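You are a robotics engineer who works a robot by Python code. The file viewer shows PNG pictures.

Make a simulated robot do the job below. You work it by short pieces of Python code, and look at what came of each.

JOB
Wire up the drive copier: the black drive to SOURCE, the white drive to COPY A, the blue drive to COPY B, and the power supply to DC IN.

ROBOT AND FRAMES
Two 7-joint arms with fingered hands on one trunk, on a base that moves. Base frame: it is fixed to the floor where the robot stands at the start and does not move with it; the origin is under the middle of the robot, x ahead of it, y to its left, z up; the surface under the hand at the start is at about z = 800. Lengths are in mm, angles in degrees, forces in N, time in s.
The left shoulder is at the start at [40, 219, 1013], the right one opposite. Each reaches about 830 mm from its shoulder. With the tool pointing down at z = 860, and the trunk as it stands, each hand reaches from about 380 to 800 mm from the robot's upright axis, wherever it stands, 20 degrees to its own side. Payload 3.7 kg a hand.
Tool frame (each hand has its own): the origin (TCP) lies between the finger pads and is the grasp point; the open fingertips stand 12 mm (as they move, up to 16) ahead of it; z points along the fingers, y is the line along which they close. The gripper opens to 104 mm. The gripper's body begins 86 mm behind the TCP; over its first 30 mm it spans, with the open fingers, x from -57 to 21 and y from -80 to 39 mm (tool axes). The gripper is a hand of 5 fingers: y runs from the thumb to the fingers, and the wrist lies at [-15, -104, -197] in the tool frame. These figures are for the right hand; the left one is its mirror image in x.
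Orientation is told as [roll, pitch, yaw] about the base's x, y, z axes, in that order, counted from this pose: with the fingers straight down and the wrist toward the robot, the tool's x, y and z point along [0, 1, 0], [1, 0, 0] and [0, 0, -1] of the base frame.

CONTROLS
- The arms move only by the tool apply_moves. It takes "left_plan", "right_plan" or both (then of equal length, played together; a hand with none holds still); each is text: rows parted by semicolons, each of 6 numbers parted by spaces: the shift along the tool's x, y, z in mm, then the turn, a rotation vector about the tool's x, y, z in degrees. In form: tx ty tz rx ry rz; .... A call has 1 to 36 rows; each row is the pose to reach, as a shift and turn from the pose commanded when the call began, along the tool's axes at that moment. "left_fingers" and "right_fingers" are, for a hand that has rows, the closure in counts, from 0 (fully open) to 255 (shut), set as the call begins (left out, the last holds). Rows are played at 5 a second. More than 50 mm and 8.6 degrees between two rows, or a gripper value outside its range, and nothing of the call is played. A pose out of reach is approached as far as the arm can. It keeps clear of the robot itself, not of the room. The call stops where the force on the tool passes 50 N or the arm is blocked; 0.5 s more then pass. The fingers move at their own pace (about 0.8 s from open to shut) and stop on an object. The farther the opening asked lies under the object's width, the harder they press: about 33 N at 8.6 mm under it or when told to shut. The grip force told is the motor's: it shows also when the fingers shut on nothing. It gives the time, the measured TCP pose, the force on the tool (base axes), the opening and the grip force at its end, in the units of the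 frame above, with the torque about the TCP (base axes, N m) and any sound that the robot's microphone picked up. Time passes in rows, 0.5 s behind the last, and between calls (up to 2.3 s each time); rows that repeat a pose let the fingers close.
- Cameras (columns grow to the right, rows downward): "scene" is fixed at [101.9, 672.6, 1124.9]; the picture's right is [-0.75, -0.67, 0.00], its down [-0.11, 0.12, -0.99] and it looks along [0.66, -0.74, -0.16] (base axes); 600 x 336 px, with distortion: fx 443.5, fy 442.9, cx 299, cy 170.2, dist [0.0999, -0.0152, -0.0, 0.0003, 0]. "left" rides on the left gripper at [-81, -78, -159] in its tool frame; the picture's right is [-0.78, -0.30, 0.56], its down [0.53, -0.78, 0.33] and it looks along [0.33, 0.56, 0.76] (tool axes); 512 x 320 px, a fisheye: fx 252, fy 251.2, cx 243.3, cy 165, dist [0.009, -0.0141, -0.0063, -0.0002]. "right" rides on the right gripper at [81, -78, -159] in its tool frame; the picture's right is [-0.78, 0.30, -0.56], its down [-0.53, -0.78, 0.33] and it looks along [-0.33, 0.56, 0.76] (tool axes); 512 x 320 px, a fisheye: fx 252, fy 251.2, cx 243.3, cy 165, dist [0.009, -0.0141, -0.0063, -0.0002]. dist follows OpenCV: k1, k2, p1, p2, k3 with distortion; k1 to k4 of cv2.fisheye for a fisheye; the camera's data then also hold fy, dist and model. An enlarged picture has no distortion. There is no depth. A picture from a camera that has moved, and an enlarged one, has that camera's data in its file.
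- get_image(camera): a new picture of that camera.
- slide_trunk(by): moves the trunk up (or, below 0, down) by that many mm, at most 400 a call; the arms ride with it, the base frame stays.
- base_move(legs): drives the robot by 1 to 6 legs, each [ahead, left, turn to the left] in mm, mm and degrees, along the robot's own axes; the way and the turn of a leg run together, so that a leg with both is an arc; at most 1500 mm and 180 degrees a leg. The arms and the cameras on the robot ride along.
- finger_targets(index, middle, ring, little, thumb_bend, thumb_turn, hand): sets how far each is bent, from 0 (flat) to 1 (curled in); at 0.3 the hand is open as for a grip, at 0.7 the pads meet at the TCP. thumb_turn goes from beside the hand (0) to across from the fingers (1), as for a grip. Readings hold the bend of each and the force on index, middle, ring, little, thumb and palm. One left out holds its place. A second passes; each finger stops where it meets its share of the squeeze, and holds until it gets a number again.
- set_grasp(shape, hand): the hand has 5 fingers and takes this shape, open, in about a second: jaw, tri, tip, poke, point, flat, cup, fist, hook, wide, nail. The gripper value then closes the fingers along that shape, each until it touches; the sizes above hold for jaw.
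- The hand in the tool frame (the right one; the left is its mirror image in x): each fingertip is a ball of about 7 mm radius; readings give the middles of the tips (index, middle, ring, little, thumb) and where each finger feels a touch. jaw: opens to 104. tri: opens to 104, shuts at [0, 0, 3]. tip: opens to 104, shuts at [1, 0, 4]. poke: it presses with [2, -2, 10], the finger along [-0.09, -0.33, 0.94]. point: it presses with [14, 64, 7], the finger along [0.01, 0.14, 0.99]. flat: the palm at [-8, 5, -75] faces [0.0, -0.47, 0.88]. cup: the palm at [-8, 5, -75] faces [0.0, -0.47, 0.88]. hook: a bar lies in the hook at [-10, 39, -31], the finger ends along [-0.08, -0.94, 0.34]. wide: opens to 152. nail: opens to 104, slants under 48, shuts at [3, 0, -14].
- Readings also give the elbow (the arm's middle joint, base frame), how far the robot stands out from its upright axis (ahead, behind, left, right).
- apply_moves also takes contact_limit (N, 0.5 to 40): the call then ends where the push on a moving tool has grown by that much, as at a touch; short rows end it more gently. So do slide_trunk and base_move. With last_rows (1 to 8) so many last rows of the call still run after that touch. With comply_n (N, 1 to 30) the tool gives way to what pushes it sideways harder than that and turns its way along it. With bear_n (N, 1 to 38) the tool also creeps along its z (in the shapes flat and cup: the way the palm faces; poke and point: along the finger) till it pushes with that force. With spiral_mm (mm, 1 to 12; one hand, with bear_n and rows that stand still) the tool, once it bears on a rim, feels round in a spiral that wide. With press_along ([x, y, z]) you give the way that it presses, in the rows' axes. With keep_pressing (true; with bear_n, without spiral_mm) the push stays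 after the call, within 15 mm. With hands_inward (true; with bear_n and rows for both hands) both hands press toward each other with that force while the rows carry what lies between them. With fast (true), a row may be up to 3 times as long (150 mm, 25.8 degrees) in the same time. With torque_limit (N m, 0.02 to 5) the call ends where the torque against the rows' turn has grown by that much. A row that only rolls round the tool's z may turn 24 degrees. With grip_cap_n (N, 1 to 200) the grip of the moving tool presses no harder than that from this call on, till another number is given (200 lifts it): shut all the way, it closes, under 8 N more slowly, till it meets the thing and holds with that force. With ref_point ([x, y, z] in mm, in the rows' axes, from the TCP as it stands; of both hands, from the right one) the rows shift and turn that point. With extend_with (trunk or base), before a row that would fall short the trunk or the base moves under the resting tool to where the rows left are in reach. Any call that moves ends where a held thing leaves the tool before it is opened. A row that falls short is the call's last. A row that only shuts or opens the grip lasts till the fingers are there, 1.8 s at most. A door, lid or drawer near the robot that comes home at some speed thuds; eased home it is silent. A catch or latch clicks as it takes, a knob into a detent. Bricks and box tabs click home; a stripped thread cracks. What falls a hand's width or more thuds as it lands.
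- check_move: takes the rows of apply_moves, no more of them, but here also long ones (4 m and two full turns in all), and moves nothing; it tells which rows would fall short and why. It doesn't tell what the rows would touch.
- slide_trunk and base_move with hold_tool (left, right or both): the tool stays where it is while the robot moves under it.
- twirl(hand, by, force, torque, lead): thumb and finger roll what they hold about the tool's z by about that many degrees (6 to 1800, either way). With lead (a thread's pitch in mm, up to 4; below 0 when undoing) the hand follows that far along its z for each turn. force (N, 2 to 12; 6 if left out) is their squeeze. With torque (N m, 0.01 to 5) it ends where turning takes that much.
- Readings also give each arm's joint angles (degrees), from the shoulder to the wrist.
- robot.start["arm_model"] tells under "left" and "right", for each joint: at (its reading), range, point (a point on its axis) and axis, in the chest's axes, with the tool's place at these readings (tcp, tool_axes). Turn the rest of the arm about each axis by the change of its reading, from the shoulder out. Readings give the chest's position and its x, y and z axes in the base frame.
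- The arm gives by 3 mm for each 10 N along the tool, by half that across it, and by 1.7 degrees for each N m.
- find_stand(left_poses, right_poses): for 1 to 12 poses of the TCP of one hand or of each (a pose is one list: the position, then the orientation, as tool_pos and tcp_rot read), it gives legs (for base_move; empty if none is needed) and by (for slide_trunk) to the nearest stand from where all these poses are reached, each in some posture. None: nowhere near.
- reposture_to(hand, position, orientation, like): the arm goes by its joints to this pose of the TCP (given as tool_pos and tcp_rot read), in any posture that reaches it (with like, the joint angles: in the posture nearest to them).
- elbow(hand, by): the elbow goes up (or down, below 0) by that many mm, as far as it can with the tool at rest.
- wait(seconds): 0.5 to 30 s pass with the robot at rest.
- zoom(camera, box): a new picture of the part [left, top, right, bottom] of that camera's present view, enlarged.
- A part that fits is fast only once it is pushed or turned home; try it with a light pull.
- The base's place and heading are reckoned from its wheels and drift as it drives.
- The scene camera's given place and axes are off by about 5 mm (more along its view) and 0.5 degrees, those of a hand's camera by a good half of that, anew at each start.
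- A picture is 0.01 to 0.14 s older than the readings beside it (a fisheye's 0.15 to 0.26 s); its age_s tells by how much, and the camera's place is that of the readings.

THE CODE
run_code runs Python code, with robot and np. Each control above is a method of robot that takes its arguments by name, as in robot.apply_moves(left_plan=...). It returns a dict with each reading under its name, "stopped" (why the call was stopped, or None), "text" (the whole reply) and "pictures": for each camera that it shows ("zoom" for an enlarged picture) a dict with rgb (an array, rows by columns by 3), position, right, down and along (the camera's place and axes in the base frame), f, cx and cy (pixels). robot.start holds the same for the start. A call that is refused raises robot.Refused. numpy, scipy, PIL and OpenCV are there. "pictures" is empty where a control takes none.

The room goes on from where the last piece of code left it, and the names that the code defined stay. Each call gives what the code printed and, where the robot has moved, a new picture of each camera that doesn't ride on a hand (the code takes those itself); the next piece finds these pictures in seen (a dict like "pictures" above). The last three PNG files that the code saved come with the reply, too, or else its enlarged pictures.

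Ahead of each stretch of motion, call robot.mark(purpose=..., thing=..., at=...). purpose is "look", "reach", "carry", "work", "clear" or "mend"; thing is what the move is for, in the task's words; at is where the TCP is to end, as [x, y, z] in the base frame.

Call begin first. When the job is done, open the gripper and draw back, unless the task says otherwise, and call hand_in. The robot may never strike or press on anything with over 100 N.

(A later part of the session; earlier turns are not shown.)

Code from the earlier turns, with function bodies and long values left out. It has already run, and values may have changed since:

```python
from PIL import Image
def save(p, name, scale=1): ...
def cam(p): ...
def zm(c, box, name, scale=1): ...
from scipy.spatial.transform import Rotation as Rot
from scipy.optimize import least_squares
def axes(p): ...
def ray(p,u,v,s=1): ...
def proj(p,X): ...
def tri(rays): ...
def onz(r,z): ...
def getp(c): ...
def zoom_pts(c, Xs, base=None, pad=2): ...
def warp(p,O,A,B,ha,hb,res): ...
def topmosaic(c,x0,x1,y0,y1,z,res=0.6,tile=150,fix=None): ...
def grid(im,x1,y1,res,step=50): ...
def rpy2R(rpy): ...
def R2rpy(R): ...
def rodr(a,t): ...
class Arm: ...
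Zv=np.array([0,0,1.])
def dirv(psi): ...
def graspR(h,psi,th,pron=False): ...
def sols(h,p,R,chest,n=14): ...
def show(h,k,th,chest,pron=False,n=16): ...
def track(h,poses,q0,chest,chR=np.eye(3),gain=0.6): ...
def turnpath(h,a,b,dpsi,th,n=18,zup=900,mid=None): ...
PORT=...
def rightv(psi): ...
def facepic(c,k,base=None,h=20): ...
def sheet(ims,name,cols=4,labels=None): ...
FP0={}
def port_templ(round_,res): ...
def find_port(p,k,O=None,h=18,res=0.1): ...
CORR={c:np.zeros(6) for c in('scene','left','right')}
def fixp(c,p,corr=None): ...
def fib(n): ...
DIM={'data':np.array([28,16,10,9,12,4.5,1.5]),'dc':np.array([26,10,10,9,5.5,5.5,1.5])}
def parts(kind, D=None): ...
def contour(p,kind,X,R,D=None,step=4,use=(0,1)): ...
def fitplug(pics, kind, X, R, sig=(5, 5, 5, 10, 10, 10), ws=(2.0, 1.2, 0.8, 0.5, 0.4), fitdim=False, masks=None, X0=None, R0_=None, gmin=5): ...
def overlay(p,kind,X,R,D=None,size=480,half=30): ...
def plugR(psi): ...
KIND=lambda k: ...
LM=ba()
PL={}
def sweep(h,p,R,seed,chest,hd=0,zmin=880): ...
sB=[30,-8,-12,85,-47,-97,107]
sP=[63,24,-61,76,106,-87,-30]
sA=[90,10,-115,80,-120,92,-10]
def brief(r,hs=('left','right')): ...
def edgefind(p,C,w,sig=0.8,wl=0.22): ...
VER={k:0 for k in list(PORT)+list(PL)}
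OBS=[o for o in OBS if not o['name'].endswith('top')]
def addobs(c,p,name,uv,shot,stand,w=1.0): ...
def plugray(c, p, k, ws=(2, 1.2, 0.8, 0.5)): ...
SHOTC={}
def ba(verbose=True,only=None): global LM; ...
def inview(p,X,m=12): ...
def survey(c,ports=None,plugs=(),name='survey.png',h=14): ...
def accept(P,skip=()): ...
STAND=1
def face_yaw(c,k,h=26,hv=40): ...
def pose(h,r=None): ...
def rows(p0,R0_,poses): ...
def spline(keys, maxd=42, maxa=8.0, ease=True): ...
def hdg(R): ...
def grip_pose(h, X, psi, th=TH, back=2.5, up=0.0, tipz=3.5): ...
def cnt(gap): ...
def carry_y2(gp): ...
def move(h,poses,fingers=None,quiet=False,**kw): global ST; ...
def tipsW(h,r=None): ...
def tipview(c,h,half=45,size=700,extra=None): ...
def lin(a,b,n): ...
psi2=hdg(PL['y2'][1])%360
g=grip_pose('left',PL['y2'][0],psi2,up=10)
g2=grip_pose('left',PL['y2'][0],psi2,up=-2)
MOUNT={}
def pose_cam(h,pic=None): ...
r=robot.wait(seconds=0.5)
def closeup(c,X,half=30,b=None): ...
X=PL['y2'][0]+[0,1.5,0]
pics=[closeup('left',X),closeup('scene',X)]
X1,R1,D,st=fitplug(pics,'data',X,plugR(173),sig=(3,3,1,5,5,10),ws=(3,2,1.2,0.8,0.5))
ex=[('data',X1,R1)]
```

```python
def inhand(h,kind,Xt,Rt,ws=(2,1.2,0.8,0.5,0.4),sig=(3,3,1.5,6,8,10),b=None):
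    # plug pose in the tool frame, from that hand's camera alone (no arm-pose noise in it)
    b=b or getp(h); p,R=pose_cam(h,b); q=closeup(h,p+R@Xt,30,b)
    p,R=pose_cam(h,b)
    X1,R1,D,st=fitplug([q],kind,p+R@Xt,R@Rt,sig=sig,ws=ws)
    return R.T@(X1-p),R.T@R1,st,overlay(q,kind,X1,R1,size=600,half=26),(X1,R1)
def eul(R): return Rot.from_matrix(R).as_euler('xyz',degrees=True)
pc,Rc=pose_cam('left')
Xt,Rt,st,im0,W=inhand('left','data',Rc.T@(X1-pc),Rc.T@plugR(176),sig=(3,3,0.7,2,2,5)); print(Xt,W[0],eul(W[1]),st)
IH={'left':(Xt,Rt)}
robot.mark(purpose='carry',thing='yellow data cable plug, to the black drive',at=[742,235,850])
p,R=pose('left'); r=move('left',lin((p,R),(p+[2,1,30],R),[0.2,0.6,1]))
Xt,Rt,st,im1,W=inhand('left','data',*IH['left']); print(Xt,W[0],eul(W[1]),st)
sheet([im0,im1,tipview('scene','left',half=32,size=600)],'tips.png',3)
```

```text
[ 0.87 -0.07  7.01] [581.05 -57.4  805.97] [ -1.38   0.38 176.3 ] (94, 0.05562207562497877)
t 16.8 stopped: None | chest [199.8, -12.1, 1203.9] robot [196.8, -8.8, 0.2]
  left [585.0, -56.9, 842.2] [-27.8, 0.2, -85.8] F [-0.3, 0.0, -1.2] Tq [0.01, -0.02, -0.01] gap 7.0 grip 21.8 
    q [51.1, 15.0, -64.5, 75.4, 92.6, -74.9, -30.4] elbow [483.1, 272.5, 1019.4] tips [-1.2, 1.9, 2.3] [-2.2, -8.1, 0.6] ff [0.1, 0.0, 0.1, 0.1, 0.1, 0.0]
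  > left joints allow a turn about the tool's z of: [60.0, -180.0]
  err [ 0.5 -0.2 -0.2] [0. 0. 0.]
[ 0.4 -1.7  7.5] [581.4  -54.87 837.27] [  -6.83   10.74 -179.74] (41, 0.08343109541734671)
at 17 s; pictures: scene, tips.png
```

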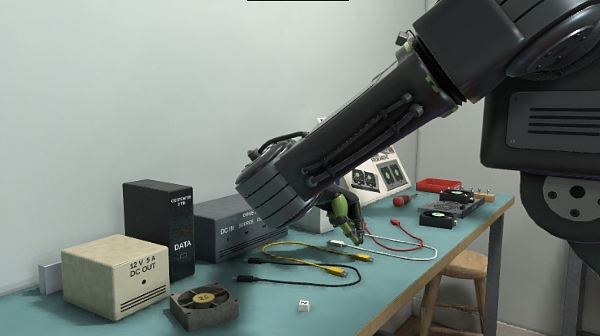

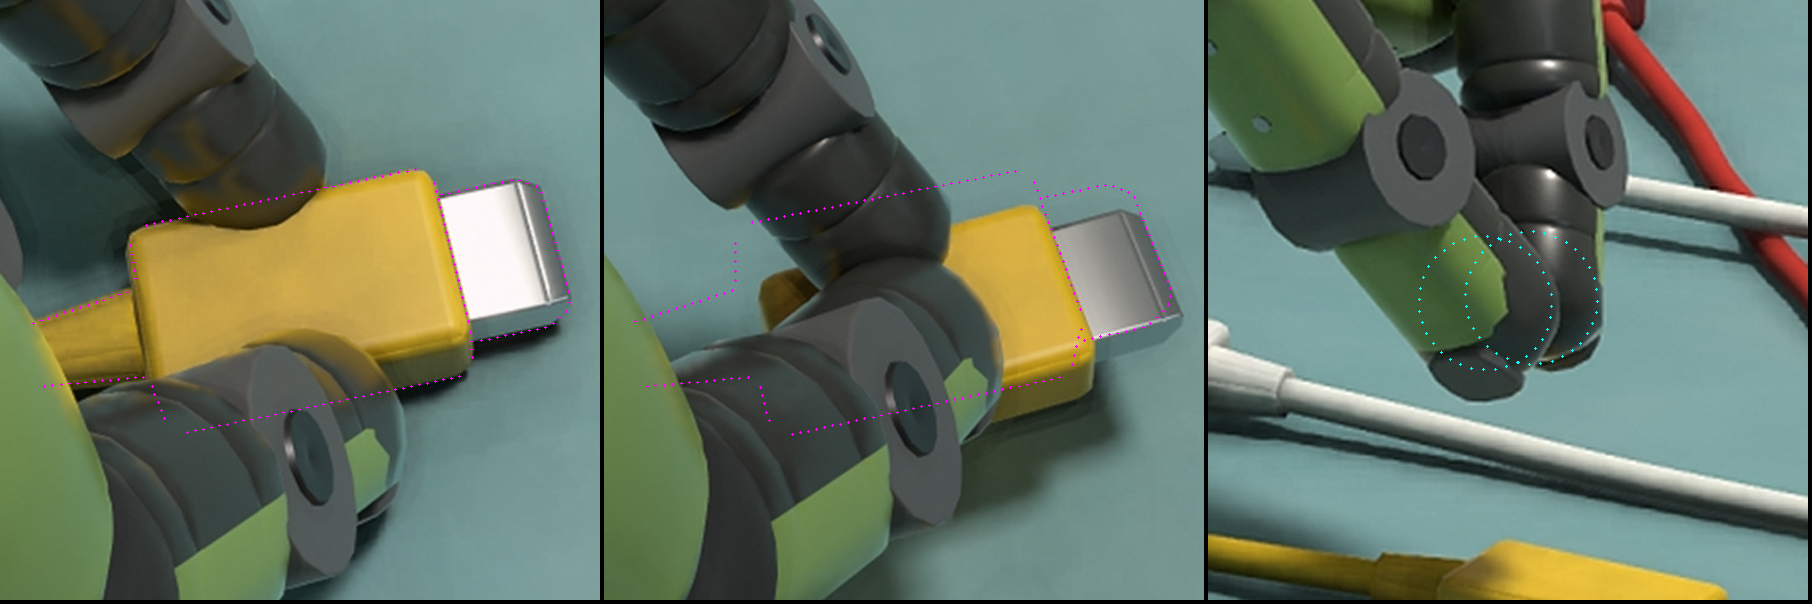

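```python
robot.mark(purpose='mend',thing='yellow data cable plug that slipped from the pinch',at=[583,-58,802])
r=robot.set_grasp(shape='nail',hand='left'); ST=r; brief(r,('left',)); print(r['left_bend'])
r=move('left',[pose('left')]*5,cnt(28)); print(r['left_bend'],r['left_fingertips'])
sheet([tipview('left','left',half=40),tipview('scene','left',half=40)],'tips.png',2)
```

```text
t 17.8 stopped: None | chest [199.8, -12.1, 1203.9] robot [196.8, -8.8, 0.2]
  left [585.2, -57.1, 842.1] [-27.8, 0.2, -85.8] F [-0.3, -0.1, -0.4] Tq [0.0, 0.02, 0.06] gap 93.7 grip 0.1 
    q [51.2, 14.9, -64.5, 75.2, 92.6, -74.9, -30.5] elbow [483.8, 275.0, 1018.3] tips [-0.4, 54.1, 3.4] [-0.9, -56.7, 2.1] ff [0.0, 0.0, 0.1, 0.0, 0.0, 0.0]
[0.32, 0.93, 0.95, 0.96, 0.35, 0.98]
t 20.2 stopped: None | chest [199.8, -12.1, 1203.9] robot [196.8, -8.8, 0.2]
  left [585.2, -57.1, 842.1] [-27.8, 0.2, -85.8] F [0.9, -0.5, 0.1] Tq [-0.04, 0.01, -0.02] gap 27.8 grip 0.1 
    q [51.1, 14.9, -64.5, 75.2, 92.6, -74.9, -30.5] elbow [483.8, 275.0, 1018.3] tips [-1.9, 21.2, -14.4] [-1.9, -21.5, -14.7] ff [0.1, 0.1, 0.0, 0.1, 0.0, 0.1]
  > left_mean force: [-0.1, -0.08, -0.01]
  > right_mean force: [-0.03, 0.06, 0.14]
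  > left joints allow a turn about the tool's z of: [60.0, -180.0]
  err [0. 0. 0.] [0. 0. 0.]
[0.71, 0.93, 0.95, 0.96, 0.5, 1.0] [[-1.9, 21.2, -14.4], [8.9, -3.9, -46.4], [24.7, -6.6, -55.2], [35.9, -8.2, -61.5], [-1.9, -21.5, -14.7]]
at 20 s; pictures: scene, tips.png
```

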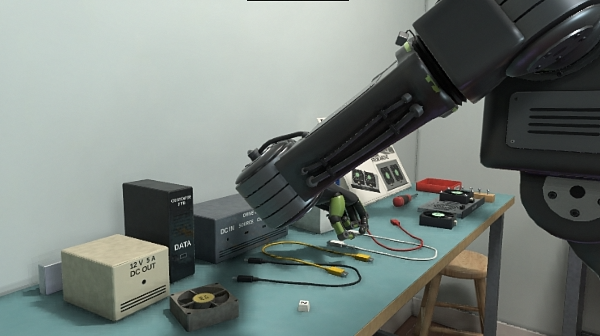

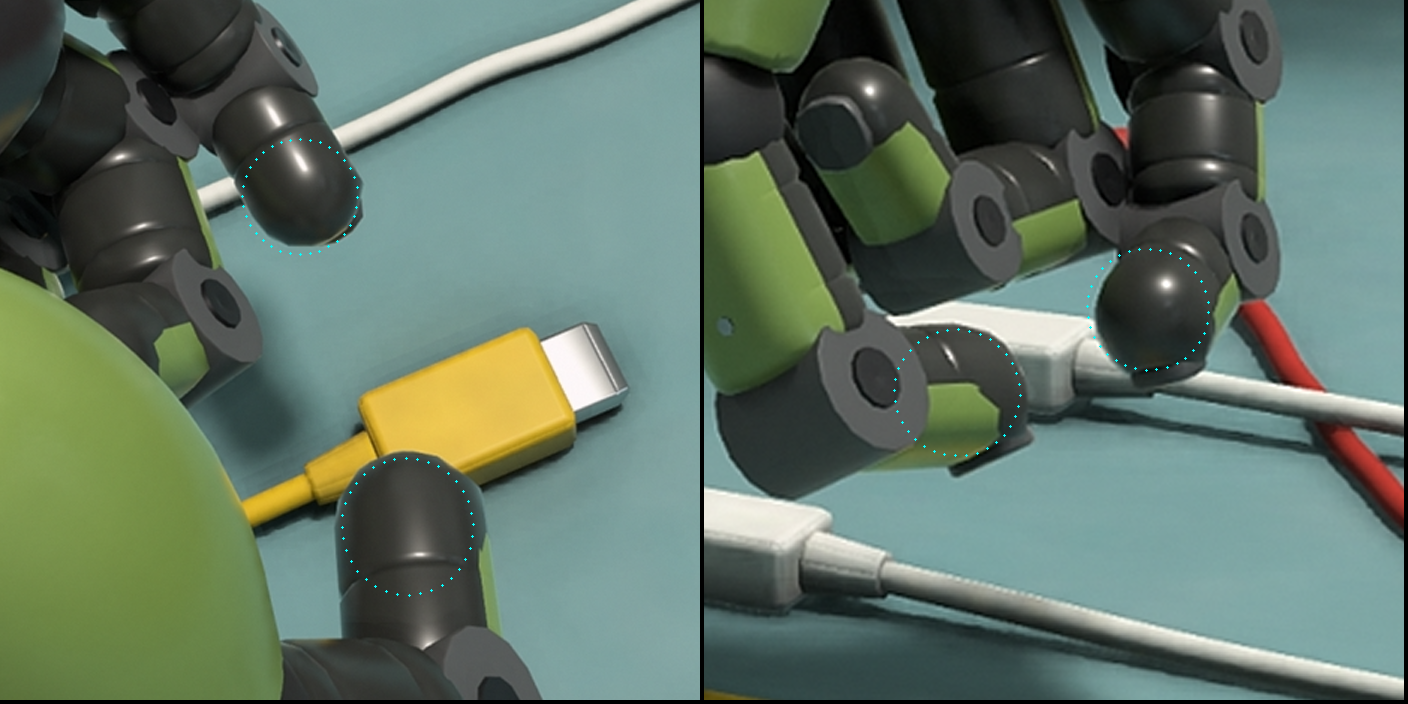

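```python
ZT=799.6
def plug_on_table(k,cams,X=None,psi=None,ws=(3,2,1.2,0.8,0.5),size=400):
    X=np.r_[(PL[k][0] if X is None else np.array(X,float))[:2],ZT+5]; psi=hdg(PL[k][1]) if psi is None else psi; out={}; ims=[]
    for c in cams:
        q=closeup(c,X); X1,R1,D,st=fitplug([q],KIND(k),X,plugR(psi),sig=(6,6,0.02,.3,.3,15),ws=ws)
        out[c]=(X1,R1); ims.append(overlay(q,KIND(k),X1,R1,size=size)); print(k,c,X1,'hdg %.1f'%hdg(R1),st)
    return out,ims
VER['y2']+=1
o,ims=plug_on_table('y2',('left','scene'),[580,-57.5],182); sheet(ims,'tips.png',2)
PL['y2']=o['left']
def grip_pose(h,X,psi,th=8,back=3.5,up=0.0):
    # nail pinch: the middle of the fingertips 'back' mm behind the body's centre, 3 mm over it
    R=graspR(h,psi,th); c=X-dirv(psi)*back+Zv*(3+up); return c-R@np.array([-2.0 if h=='left' else 2.0,0,-14.5]),R
ch=np.array(ST['chest position'])
for dch in ([0,0,0],[40,0,0],[40,0,-60],[40,60,-40]):
    s=str(dch)
    for h,k,sd in(('left','y2',sP),('left','KD',sB),('left','SRC',sB),('left','PSU',sB),('left','DCIN',sB),('left','k1',sB),('left','k2',sB),('right','w1',sA),('right','w2',sA),('right','r1',sA),('right','r2',sA),('right','CPA',sA),('right','CPB',sA),('right','WD',sA),('right','BD',sA)):
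        gp=grip_pose(h,PORT[k][0]-dirv(PORT[k][1])*13.5,PORT[k][1]) if k in PORT else grip_pose(h,PL[k][0],hdg(PL[k][1]))
        m,q,el=sweep(h,gp[0],gp[1],sd,ch+dch,0); s+=f' {k} {m:.0f}'
    print(s)
b=getp('scene'); q=closeup('scene',np.array([780,237,930.]),70)
im,_=warp(q,PORT['KD'][0]+[0,0,80],rightv(6.3),-Zv,50,50,0.25); Image.fromarray(im).save('kdtop.png')
```

```text
y2 left [577.76 -55.53 804.6 ] hdg 177.4 (22, 0.167958531525095)
y2 scene [577.5  -62.68 804.6 ] hdg -171.5 (89, 0.1230119386730871)
[0, 0, 0] y2 44 KD 12 SRC 14 PSU 15 DCIN 11 k1 -0 k2 5 w1 24 w2 25 r1 23 r2 25 CPA -99 CPB 12 WD 23 BD 31
[40, 0, 0] y2 47 KD 9 SRC 6 PSU 13 DCIN 4 k1 -2 k2 -2 w1 23 w2 24 r1 23 r2 24 CPA 7 CPB 17 WD 24 BD 28
[40, 0, -60] y2 42 KD 4 SRC -3 PSU 3 DCIN -1 k1 -5 k2 -6 w1 22 w2 23 r1 20 r2 21 CPA 10 CPB 18 WD 22 BD 25
[40, 60, -40] y2 38 KD 3 SRC 3 PSU 7 DCIN -1 k1 -8 k2 -5 w1 22 w2 23 r1 21 r2 21 CPA 18 CPB 25 WD 23 BD 28
at 20 s; pictures: tips.png, kdtop.png
```

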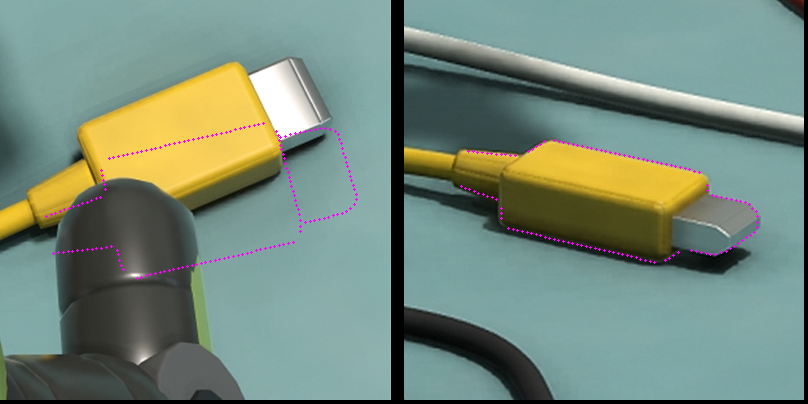

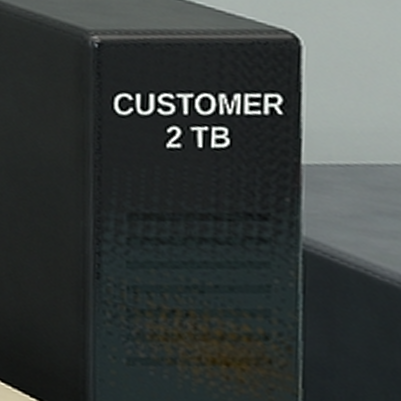

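```python
o,ims=plug_on_table('y2',('left','scene'),[580,-63],188.5); sheet(ims,'tips.png',2)
PL['y2']=o['left']; print(pose_cam('left')[0],pose('left')[0])
```

```text
y2 left [578.25 -64.32 804.6 ] hdg -172.7 (102, 0.0881064657953892)
y2 scene [577.57 -62.81 804.6 ] hdg -171.7 (90, 0.17033501845485516)
[584.85 -56.57 844.08] [585.2 -57.1 842.1]
at 20 s; pictures: tips.png
```

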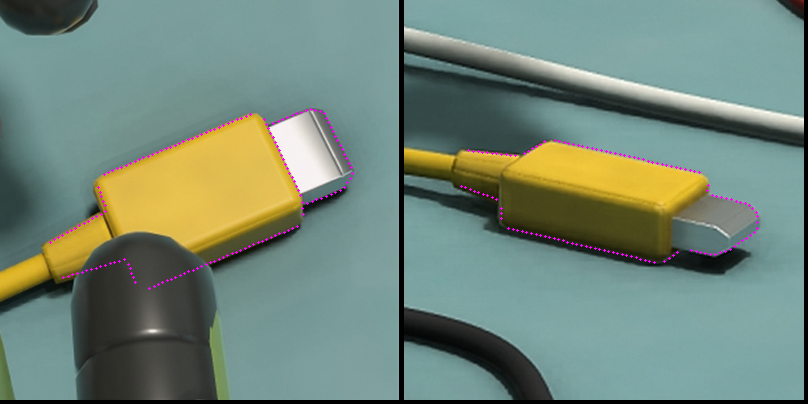

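```python
PL['y2']=(np.array([578.0,-63.3,ZT+5]),plugR(187.7))
g=grip_pose('left',PL['y2'][0],187.7,up=7)
r=move('left',lin(pose('left'),g,[0.15,0.45,0.75,0.93,1.0]))
g2=grip_pose('left',PL['y2'][0],187.7,up=-4)
r=move('left',lin(pose('left'),g2,11),contact_limit=3)
print(tipsW('left'))
ex=[('data',)+PL['y2']]
sheet([tipview('left','left',half=32,extra=ex),tipview('scene','left',half=32,extra=ex)],'tips.png',2)
```

```text
t 21.5 stopped: None | chest [199.5, -12.0, 1203.9] robot [196.8, -8.8, 0.2]
  left [581.8, -62.1, 800.8] [-8.4, -0.1, -81.8] F [-0.6, 0.2, 0.0] Tq [0.05, 0.01, 0.0] gap 27.8 grip 0.1 
    q [45.9, 20.2, -69.8, 91.0, 70.1, -59.6, -22.0] elbow [458.5, 301.8, 997.8] tips [-1.9, 21.2, -14.4] [-1.9, -21.5, -14.7] ff [0.1, 0.1, 0.0, 0.0, 0.0, 0.0]
  > left joints allow a turn about the tool's z of: [140.0, -110.0]
  err [0.37 0.74 0.84] [-0.15  0.38  0.5 ]
t 24.0 stopped: stopped in row 10 (left hand): the force on the tool changed by as much as was asked; the commanded pose now lies on the row's line, as far along as the tool got | chest [199.5, -12.0, 1203.9] robot [196.8, -8.8, 0.2]
  left [582.2, -63.3, 792.6] [-7.8, -0.1, -82.2] F [-0.3, 0.7, 1.4] Tq [0.0, -0.01, 0.02] gap 27.9 grip 0.1 
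    q [45.3, 19.9, -70.2, 90.2, 69.6, -58.9, -23.0] elbow [458.0, 299.4, 995.2] tips [-1.9, 21.2, -14.4] [-1.9, -21.5, -14.7] ff [0.0, 0.0, 0.0, 0.0, 0.7, 0.0]
  > left_touch: [-, -, -, -, [2.0, -25.2, -7.5]]
  > left joints allow a turn about the tool's z of: [120.0, -120.0]
  > stopped in row 10 (left hand): the force on the tool changed by as much as was asked; the commanded pose now lies on the row's line, as far along as the tool got
  err [ 0.77 -0.46  3.64] [-0.07 -0.21  0.1 ]
[[585.14 -84.27 807.16]
 [579.39 -41.96 807.38]]
at 24 s; pictures: scene, tips.png
```

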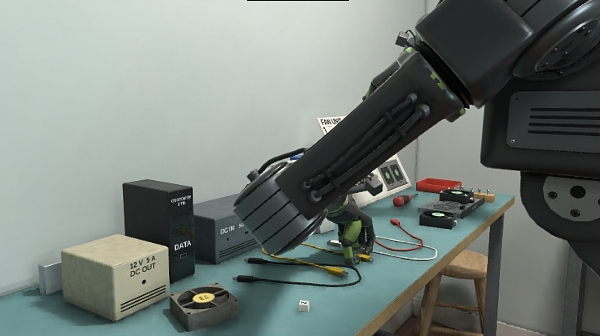

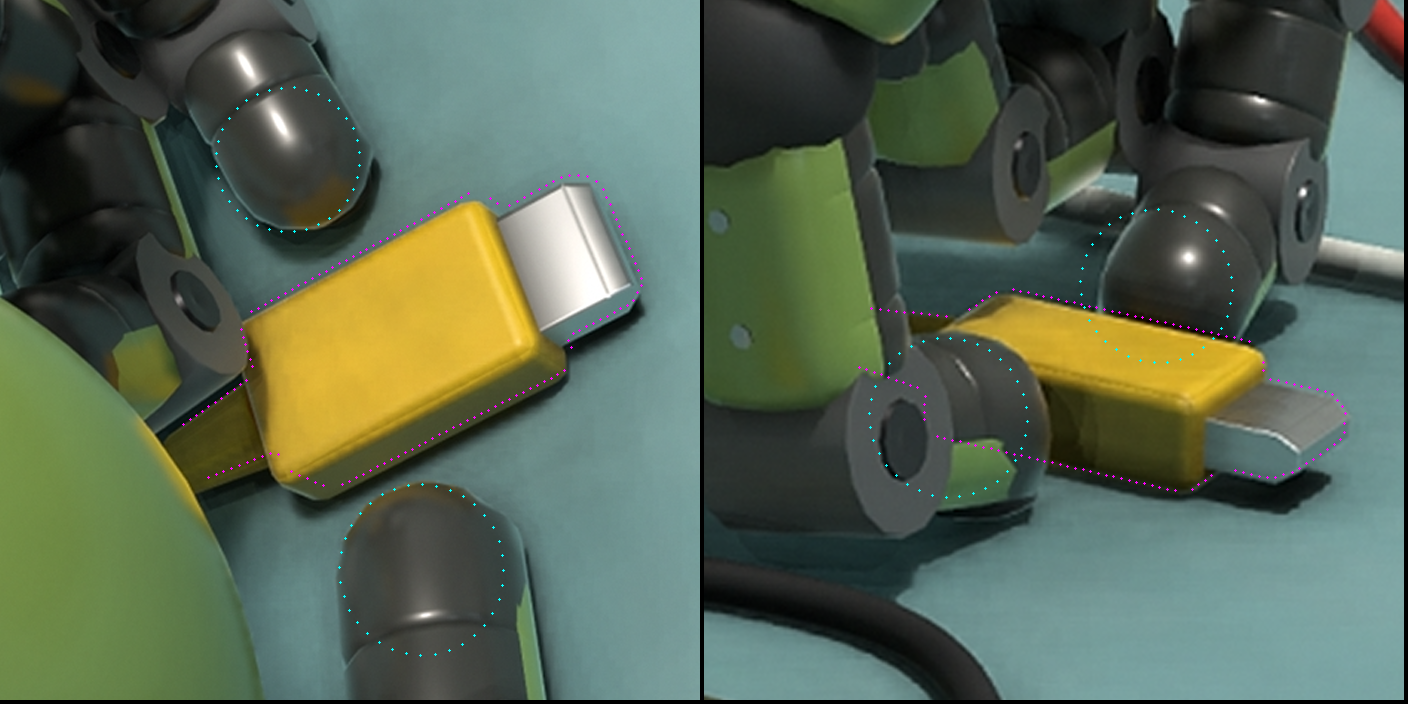

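```python
r=move('left',[pose('left')]*6,255,grip_cap_n=15)
print(tipsW('left'))
pc,Rc=pose_cam('left')
Xt,Rt,st,im0,W=inhand('left','data',Rc.T@(PL['y2'][0]+[0.5,0.5,0]-pc),Rc.T@PL['y2'][1],ws=(3,2,1.2,0.8,0.5,0.4),sig=(3,3,1,3,3,10)); print(Xt,W[0],eul(W[1]),st)
IH['left']=(Xt,Rt)
sheet([im0,tipview('scene','left',half=32,size=600)],'tips.png',3)
```

```text
t 26.7 stopped: None | chest [199.6, -12.0, 1203.9] robot [196.8, -8.8, 0.2]
  left [581.9, -63.3, 792.7] [-7.8, -0.2, -82.2] F [1.5, -0.5, 2.6] Tq [0.01, -0.01, -0.01] gap 11.2 grip 15.0 
    q [45.2, 20.0, -70.2, 90.4, 69.5, -58.8, -23.0] elbow [459.8, 298.6, 996.0] tips [-3.3, 12.0, -13.1] [-3.2, -15.1, -15.0] ff [15.6, 0.0, 0.1, 0.1, 14.8, 0.1]
  > left_mean force: [0.16, 0.29, 1.21]
  > left_touch: [[0.5, 7.4, -8.9], -, -, -, [-1.4, -9.6, -9.6]]
  > right_mean force: [0.08, -0.12, -0.09]
  > left joints allow a turn about the tool's z of: [120.0, -120.0]
  err [-0.3  0.   0.1] [-0.1  -0.01 -0.  ]
[[582.04 -75.34 806.17]
 [578.72 -48.44 807.94]]
[ -4.53  -0.71 -11.3 ] [577.86 -61.93 805.15] [   0.26   -0.13 -170.38] (85, 0.05503561239868384)
at 27 s; pictures: scene, tips.png
```

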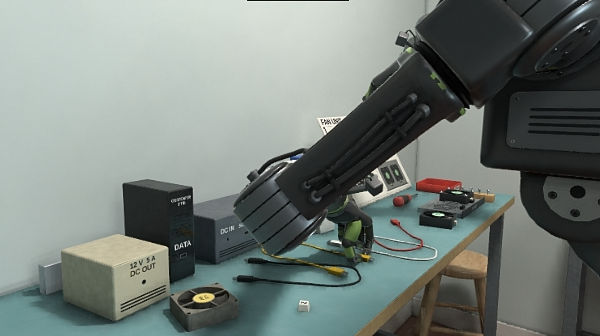

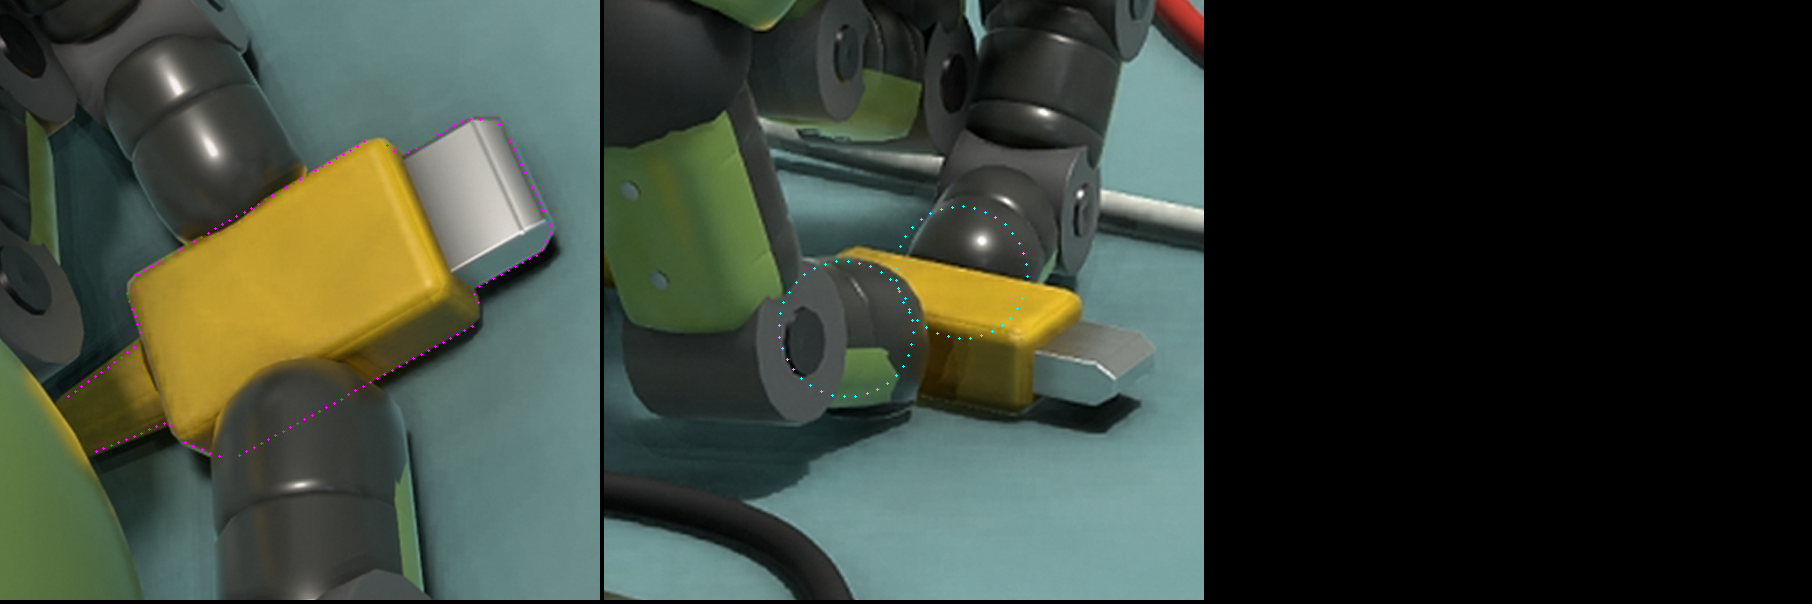

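```python
robot.mark(purpose='carry',thing='yellow data cable plug, to the black drive',at=[742,235,834])
p,R=pose('left'); r=move('left',lin((p,R),(p+[2,1,30],R),[0.15,0.4,0.75,1]))
Xt,Rt,st,im1,W=inhand('left','data',*IH['left']); print(Xt,W[0],eul(W[1]),st)
sheet([im1,tipview('scene','left',half=32,size=600)],'tips.png',2)
```

```text
t 27.8 stopped: None | chest [199.6, -12.0, 1203.9] robot [196.8, -8.8, 0.2]
  left [582.8, -62.9, 822.3] [-7.8, -0.1, -82.2] F [-0.5, -0.7, -0.3] Tq [-0.02, 0.0, 0.05] gap 11.2 grip 15.2 
    q [47.5, 20.7, -69.0, 93.8, 70.3, -61.8, -20.0] elbow [462.8, 305.2, 1005.1] tips [-3.3, 12.0, -13.1] [-3.2, -15.1, -15.0] ff [14.1, 0.0, 0.0, 0.0, 14.2, 0.1]
  > left_touch: [[0.4, 6.7, -9.3], -, -, -, [0.1, -10.2, -10.1]]
  > left joints allow a turn about the tool's z of: [150.0, -110.0]
  err [-1.1 -0.6 -0.4] [0.1  0.01 0.  ]
[ -4.5   -0.7  -11.53] [578.69 -60.47 835.8 ] [  -1.91    0.19 -171.34] (76, 0.038822851053894665)
at 28 s; pictures: scene, tips.png
```

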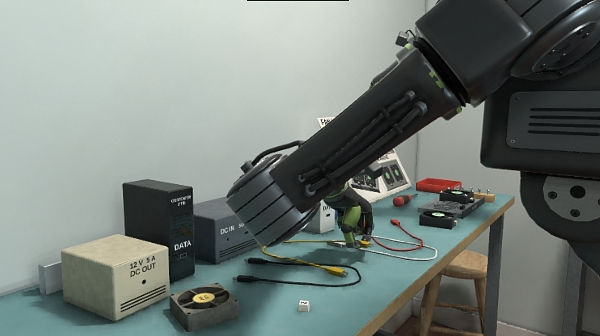

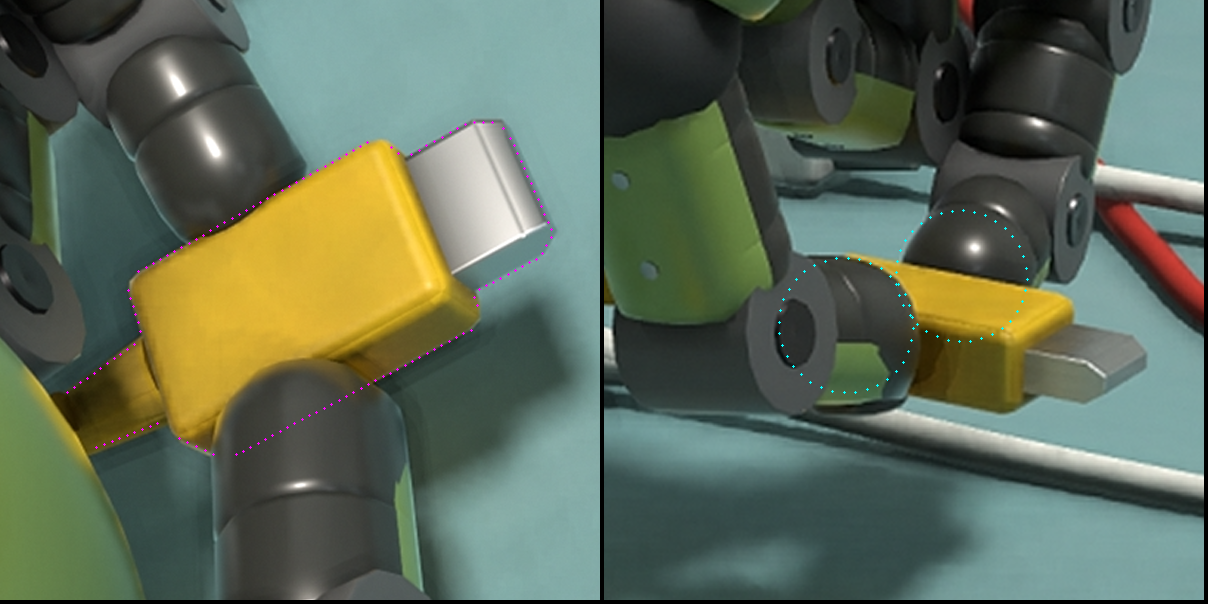

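```python
IH['left']=(Xt,Rt)
def toolfor(h,X,Rp):
    Xt,Rt=IH[h]; R=Rp@Rt.T; return np.array(X,float)-R@Xt,R
def atport(h,k,gap,dy=0,dz=0,kind='data'):
    # tool pose with the plug's tip 'gap' mm before the face (below 0: inside)
    O,ps=PORT[k]; D=DIM[kind]; return toolfor(h,O-dirv(ps)*(D[0]/2+D[3]+gap)-rightv(ps)*dy+Zv*dz,plugR(ps))
def check(h,poses,step=1):
    p0,R0c=pose(h); seq=poses[step-1::step]+([poses[-1]] if len(poses)%step else [])
    print(robot.check_move(**{h+'_plan':rows(p0,R0c,seq)})['text'])
    return seq
ps0=188.7
keys=[pose('left')]+[toolfor('left',X,plugR(ps0+a)) for X,a in (([590,-45,900],15),([615,30,955],65),([638,125,950],120),([640,195,895],162))]+[atport('left','KD',85,dz=3)]
pathB=spline(keys); print(len(pathB))
seq=check('left',pathB+[atport('left','KD',40),atport('left','KD',-9)])
o=track('left',seq,ST['left_joint angles'],np.array(ST['chest position']))
for (p,R),x in list(zip(seq,o))[::2]: print(np.round(p),np.round(x[0]),'%.1f m=%.0f'%(x[1],x[3]),np.round(x[4]))
```

```text
24
every row is in reach
left fingertips at the last pose, as now bent (base frame): [[744.0, 249.0, 847.0], [729.0, 232.0, 891.0], [711.0, 227.0, 894.0], [699.0, 224.0, 898.0], [747.0, 222.0, 848.0]]
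[586. -58. 841.] [ 49.  23. -70.  97.  69. -61. -13.] 0.0 m=46 [ 470.  314. 1014.]
[596. -39. 903.] [ 55.  30. -69. 110.  62. -61.  12.] 0.0 m=34 [ 475.  348. 1045.]
[604. -17. 933.] [ 59.  34. -71. 118.  53. -64.  35.] 0.0 m=26 [ 476.  371. 1071.]
[610.   8. 943.] [ 63.  37. -75. 123.  45. -70.  56.] 0.0 m=21 [ 476.  385. 1089.]
[618.  36. 943.] [ 66.  39. -79. 127.  38. -77.  74.] 0.0 m=17 [ 475.  394. 1103.]
[626.  64. 943.] [ 70.  40. -84. 128.  35. -85.  90.] 0.0 m=16 [ 480.  396. 1120.]
[633.  91. 943.] [ 76.  39. -91. 128.  36. -93. 107.] 0.0 m=16 [ 489.  393. 1141.]
[637. 118. 940.] [ 81.  38. -97. 126.  41. -99. 123.] 0.0 m=16 [ 499.  386. 1163.]
[636. 144. 932.] [  85.   36. -102.  123.   47. -104.  138.] 0.0 m=11 [ 506.  378. 1177.]
[634. 169. 916.] [  85.   34. -104.  119.   52. -108.  151.] 0.0 m=7 [ 510.  371. 1175.]
[637. 196. 884.] [  79.   34. -103.  111.   54. -110.  160.] 0.0 m=5 [ 506.  370. 1149.]
[648. 221. 844.] [  70.   34.  -96.  100.   51. -112.  163.] 0.0 m=3 [ 495.  368. 1107.]
[695. 231. 833.] [  68.   30.  -91.   87.   48. -109.  156.] 0.0 m=6 [ 501.  350. 1096.]
at 28 s; pictures: scene
```

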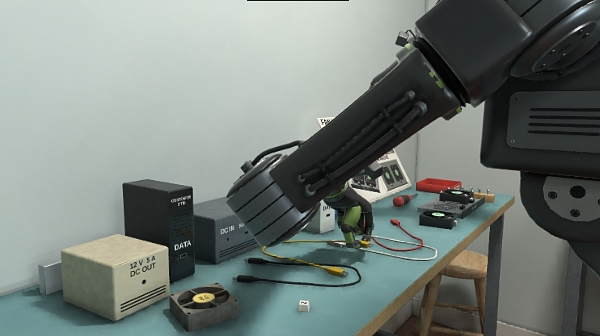

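```python
r=move('left',pathB)
save(getp('left'),'l1.png',2)
Xt,Rt,st,im1,W=inhand('left','data',*IH['left']); print(Xt,W[0],eul(W[1]),st); Image.fromarray(im1).save('tips.png')
Pa=survey('left',name='s1.png')
```

```text
t 32.9 stopped: None | chest [200.2, -10.3, 1205.2] robot [196.8, -8.8, 0.2]
  left [651.2, 227.6, 835.7] [-7.6, -2.1, 95.0] F [-0.6, -0.5, 0.1] Tq [0.03, 0.02, -0.03] gap 9.4 grip 15.0 
    q [66.6, 33.5, -92.0, 97.7, 49.3, -113.2, 162.2] elbow [487.4, 367.0, 1094.7] tips [-4.9, 11.3, -14.0] [-1.6, -14.8, -14.9] ff [16.4, 0.0, 0.0, 0.1, 16.4, 0.0]
  > left_touch: [[-2.3, 7.1, -8.7], -, -, -, [0.4, -9.9, -10.4]]
  > left joints allow a turn about the tool's z of: [140.0, -10.0]
  err [0.99 1.24 0.07] [ 0.16  0.3  -0.45]
[ -5.63  -1.62 -11.05] [653.36 225.42 848.31] [1.75 0.48 0.43] (88, 0.06381378672562198)
left KD score 0.84 [-3.14  5.99] cos 0.29
left DCIN score 0.86 [-2.03  2.87] cos 0.33
at 33 s; pictures: scene, l1.png, tips.png, s1.png
```

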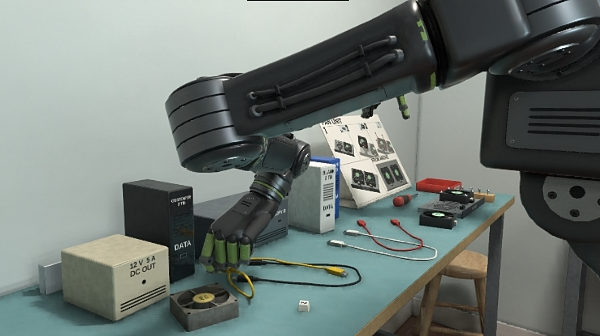

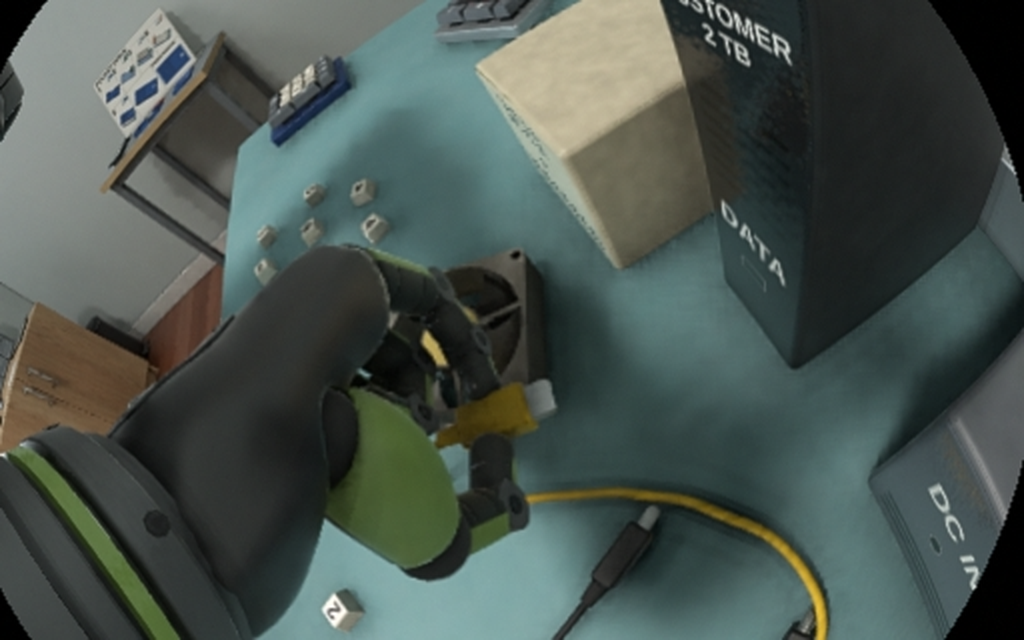

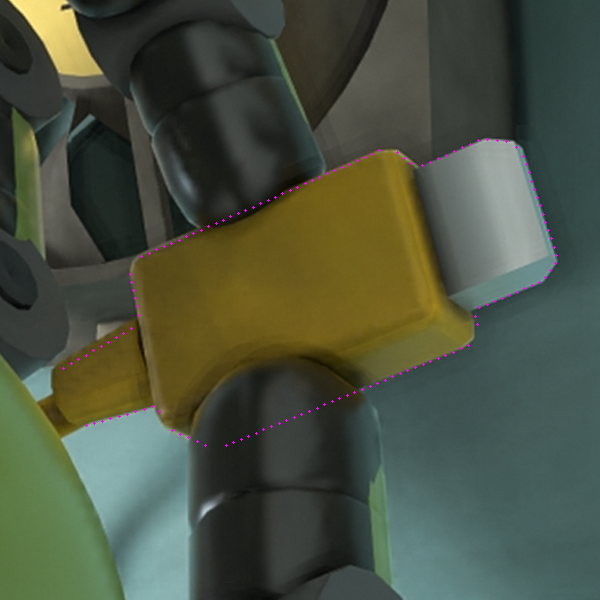

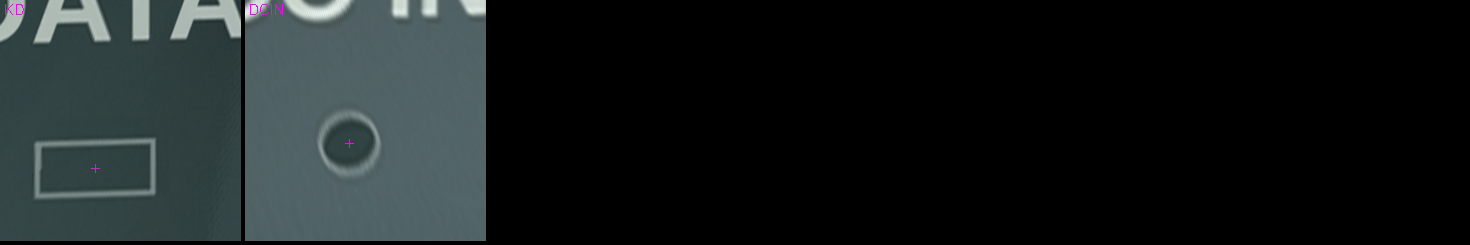

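```python
import inspect
def ba(verbose=True,only=None):
    global LM
    names=sorted({o['name'] for o in OBS}); names=[n for n in names if len({o['shot'] for o in OBS if o['name']==n})>1]
    ob=[o for o in OBS if o['name'] in names]; cams=['scene','left','right']; ns=STAND
    shots=sorted({o['shot'] for o in ob if o['c']!='scene'},key=lambda s:s[-3:] if s[-3:].isdigit() else '000'); nh=len(shots)
    L0=np.array([tri([(o['pos'],o['M'].T@o['d']) for o in ob if o['name']==n])[0] for n in names])
    pos=np.array([o['pos'] for o in ob]); M=np.array([o['M'] for o in ob]); d=np.array([o['d'] for o in ob]); w=np.array([o['w'] for o in ob])
    ci=np.array([cams.index(o['c']) for o in ob]); li=np.array([names.index(o['name']) for o in ob]); st=np.array([o['stand'] for o in ob])
    hi=np.array([shots.index(o['shot']) if o['c']!='scene' else nh for o in ob])
    isport=np.array([n.split('.')[0] in PORT for n in names]); flat=np.array([n.endswith('.0') for n in names])&~isport
    a=18; b=a+6*ns; c_=b+6*nh; e=c_+2
    def res(x):
        C=x[:a].reshape(3,6); S=np.vstack([x[a:b].reshape(ns,6),np.zeros((1,6))]); Hs=np.vstack([x[b:c_].reshape(nh,6),np.zeros((1,6))]); L=x[e:].reshape(-1,3)
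        Ct=C[ci]+Hs[hi]
        o=pos+np.einsum('nij,ni->nj',M,Ct[:,:3]); dd=np.einsum('nij,ni->nj',M,Rot.from_rotvec(np.radians(Ct[:,3:])).apply(d))
        s=S[np.where(ci==0,ns,st)]; Rs=Rot.from_rotvec(np.radians(s[:,3:])); o=Rs.apply(o)+s[:,:3]; dd=Rs.apply(dd)
        r=np.cross(L[li]-o,dd)
        pr=np.r_[C[0]/[8,8,10,.7,.7,.7],C[1]/[2.5,2.5,3.5,.3,.3,.3],C[2]/[2.5,2.5,3.5,.3,.3,.3],(S[:ns]/[6,6,.2,.02,.02,.6]).ravel(),(Hs[:nh]/[.7,.7,.7,.1,.1,.1]).ravel(),
                 (L[isport,2]-x[c_])/0.15,(L[flat,2]-x[c_+1])/0.3,(x[c_+1]-5-ZT)/0.4]
        return np.r_[(r*w[:,None]/0.12).ravel(),pr],r
    x=np.r_[np.zeros(c_),845,805,L0.ravel()]
    sol=least_squares(lambda x:res(x)[0],x,loss='soft_l1',f_scale=3); x=sol.x; r=np.linalg.norm(res(x)[1],axis=1)
    sd=np.sqrt(np.diag(np.linalg.inv(sol.jac.T@sol.jac)))
    for i,c in enumerate(cams):
        CORR[c]=x[6*i:6*i+6]
        if verbose: print(c,CORR[c],'+-',sd[6*i:6*i+6])
    for i,s in enumerate(shots): SHOTC[s]=x[b+6*i:b+6*i+6]
    LM={n:x[e+3*i:e+3+3*i] for i,n in enumerate(names)}
    if verbose:
        print('stands',x[a:b],'port z, plug z',x[c_:e],sd[c_:e])
        for s in shots[-3:]: print(' shot',s,SHOTC[s])
    for i,n in enumerate(names):
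        k,v=n.split('.')
        if int(v)==VER[k]:
            if k in PORT: PORT[k][0]=LM[n].copy()
            else: PL[k]=(LM[n].copy(),PL[k][1])
            if verbose and (only is None or k in only): print(n,LM[n],'+-',sd[e+3*i:e+3+3*i],'res',r[li==i][-8:])
accept(Pa); ba(only=('KD','DCIN','SRC'))
print('reading',pose('left')[0],'camera',pose_cam('left')[0])
zm('scene',[160,215,380,320],'zs.png',2.2)
q=closeup('scene',W[0],35); Image.fromarray(overlay(q,'data',W[0],W[1],size=600,half=35)).save('tips.png')
```

```text
scene [ 4.21  0.33 -3.99  0.06 -0.05 -0.41] +- [2.37 1.03 1.85 0.06 0.17 0.07]
left [-2.99 -1.84  0.23 -0.03 -0.04  0.09] +- [0.63 0.73 0.81 0.1  0.11 0.14]
right [ 1.43  1.08 -0.05  0.25  0.15 -0.25] +- [1.42 1.16 1.   0.14 0.11 0.14]
stands [-3.13 -1.08  0.03 -0.   -0.    0.2 ] port z, plug z [844.83 804.48] [0.45 0.4 ]
 shot right002 [-0.54  0.03  0.4   0.06 -0.03 -0.09]
 shot left003 [ 0.43  0.01  0.64 -0.03  0.03  0.02]
 shot left005 [-0.37 -0.53 -1.78  0.16  0.08  0.1 ]
DCIN.0 [774.91 125.84 844.8 ] +- [0.66 0.69 0.46] res [0.07 0.03 0.04 0.03 0.14]
KD.0 [759.95 238.5  844.85] +- [0.71 0.76 0.47] res [0.05 0.08 0.04 0.16]
SRC.0 [781.08  70.84 844.83] +- [0.69 0.69 0.46] res [0.01 0.01 0.01 0.03]
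reading [651.2 227.6 835.7] camera [649.06 227.07 836.68]
zs.png 2.75 times; it has an f, cx and cy of its own (332, 600, 3) {'position': array([ 101.9,  672.6, 1124.9]), 'right': array([-0.75, -0.67,  0.  ]), 'down': array([-0.11,  0.12, -0.99]), 'along': array([ 0.66, -0.74, -0.16]), 'f': 1219.3, 'cx': 378.2, 'cy': -99.1, 'age_s': 0.018}
at 33 s; pictures: zs.png, tips.png
```

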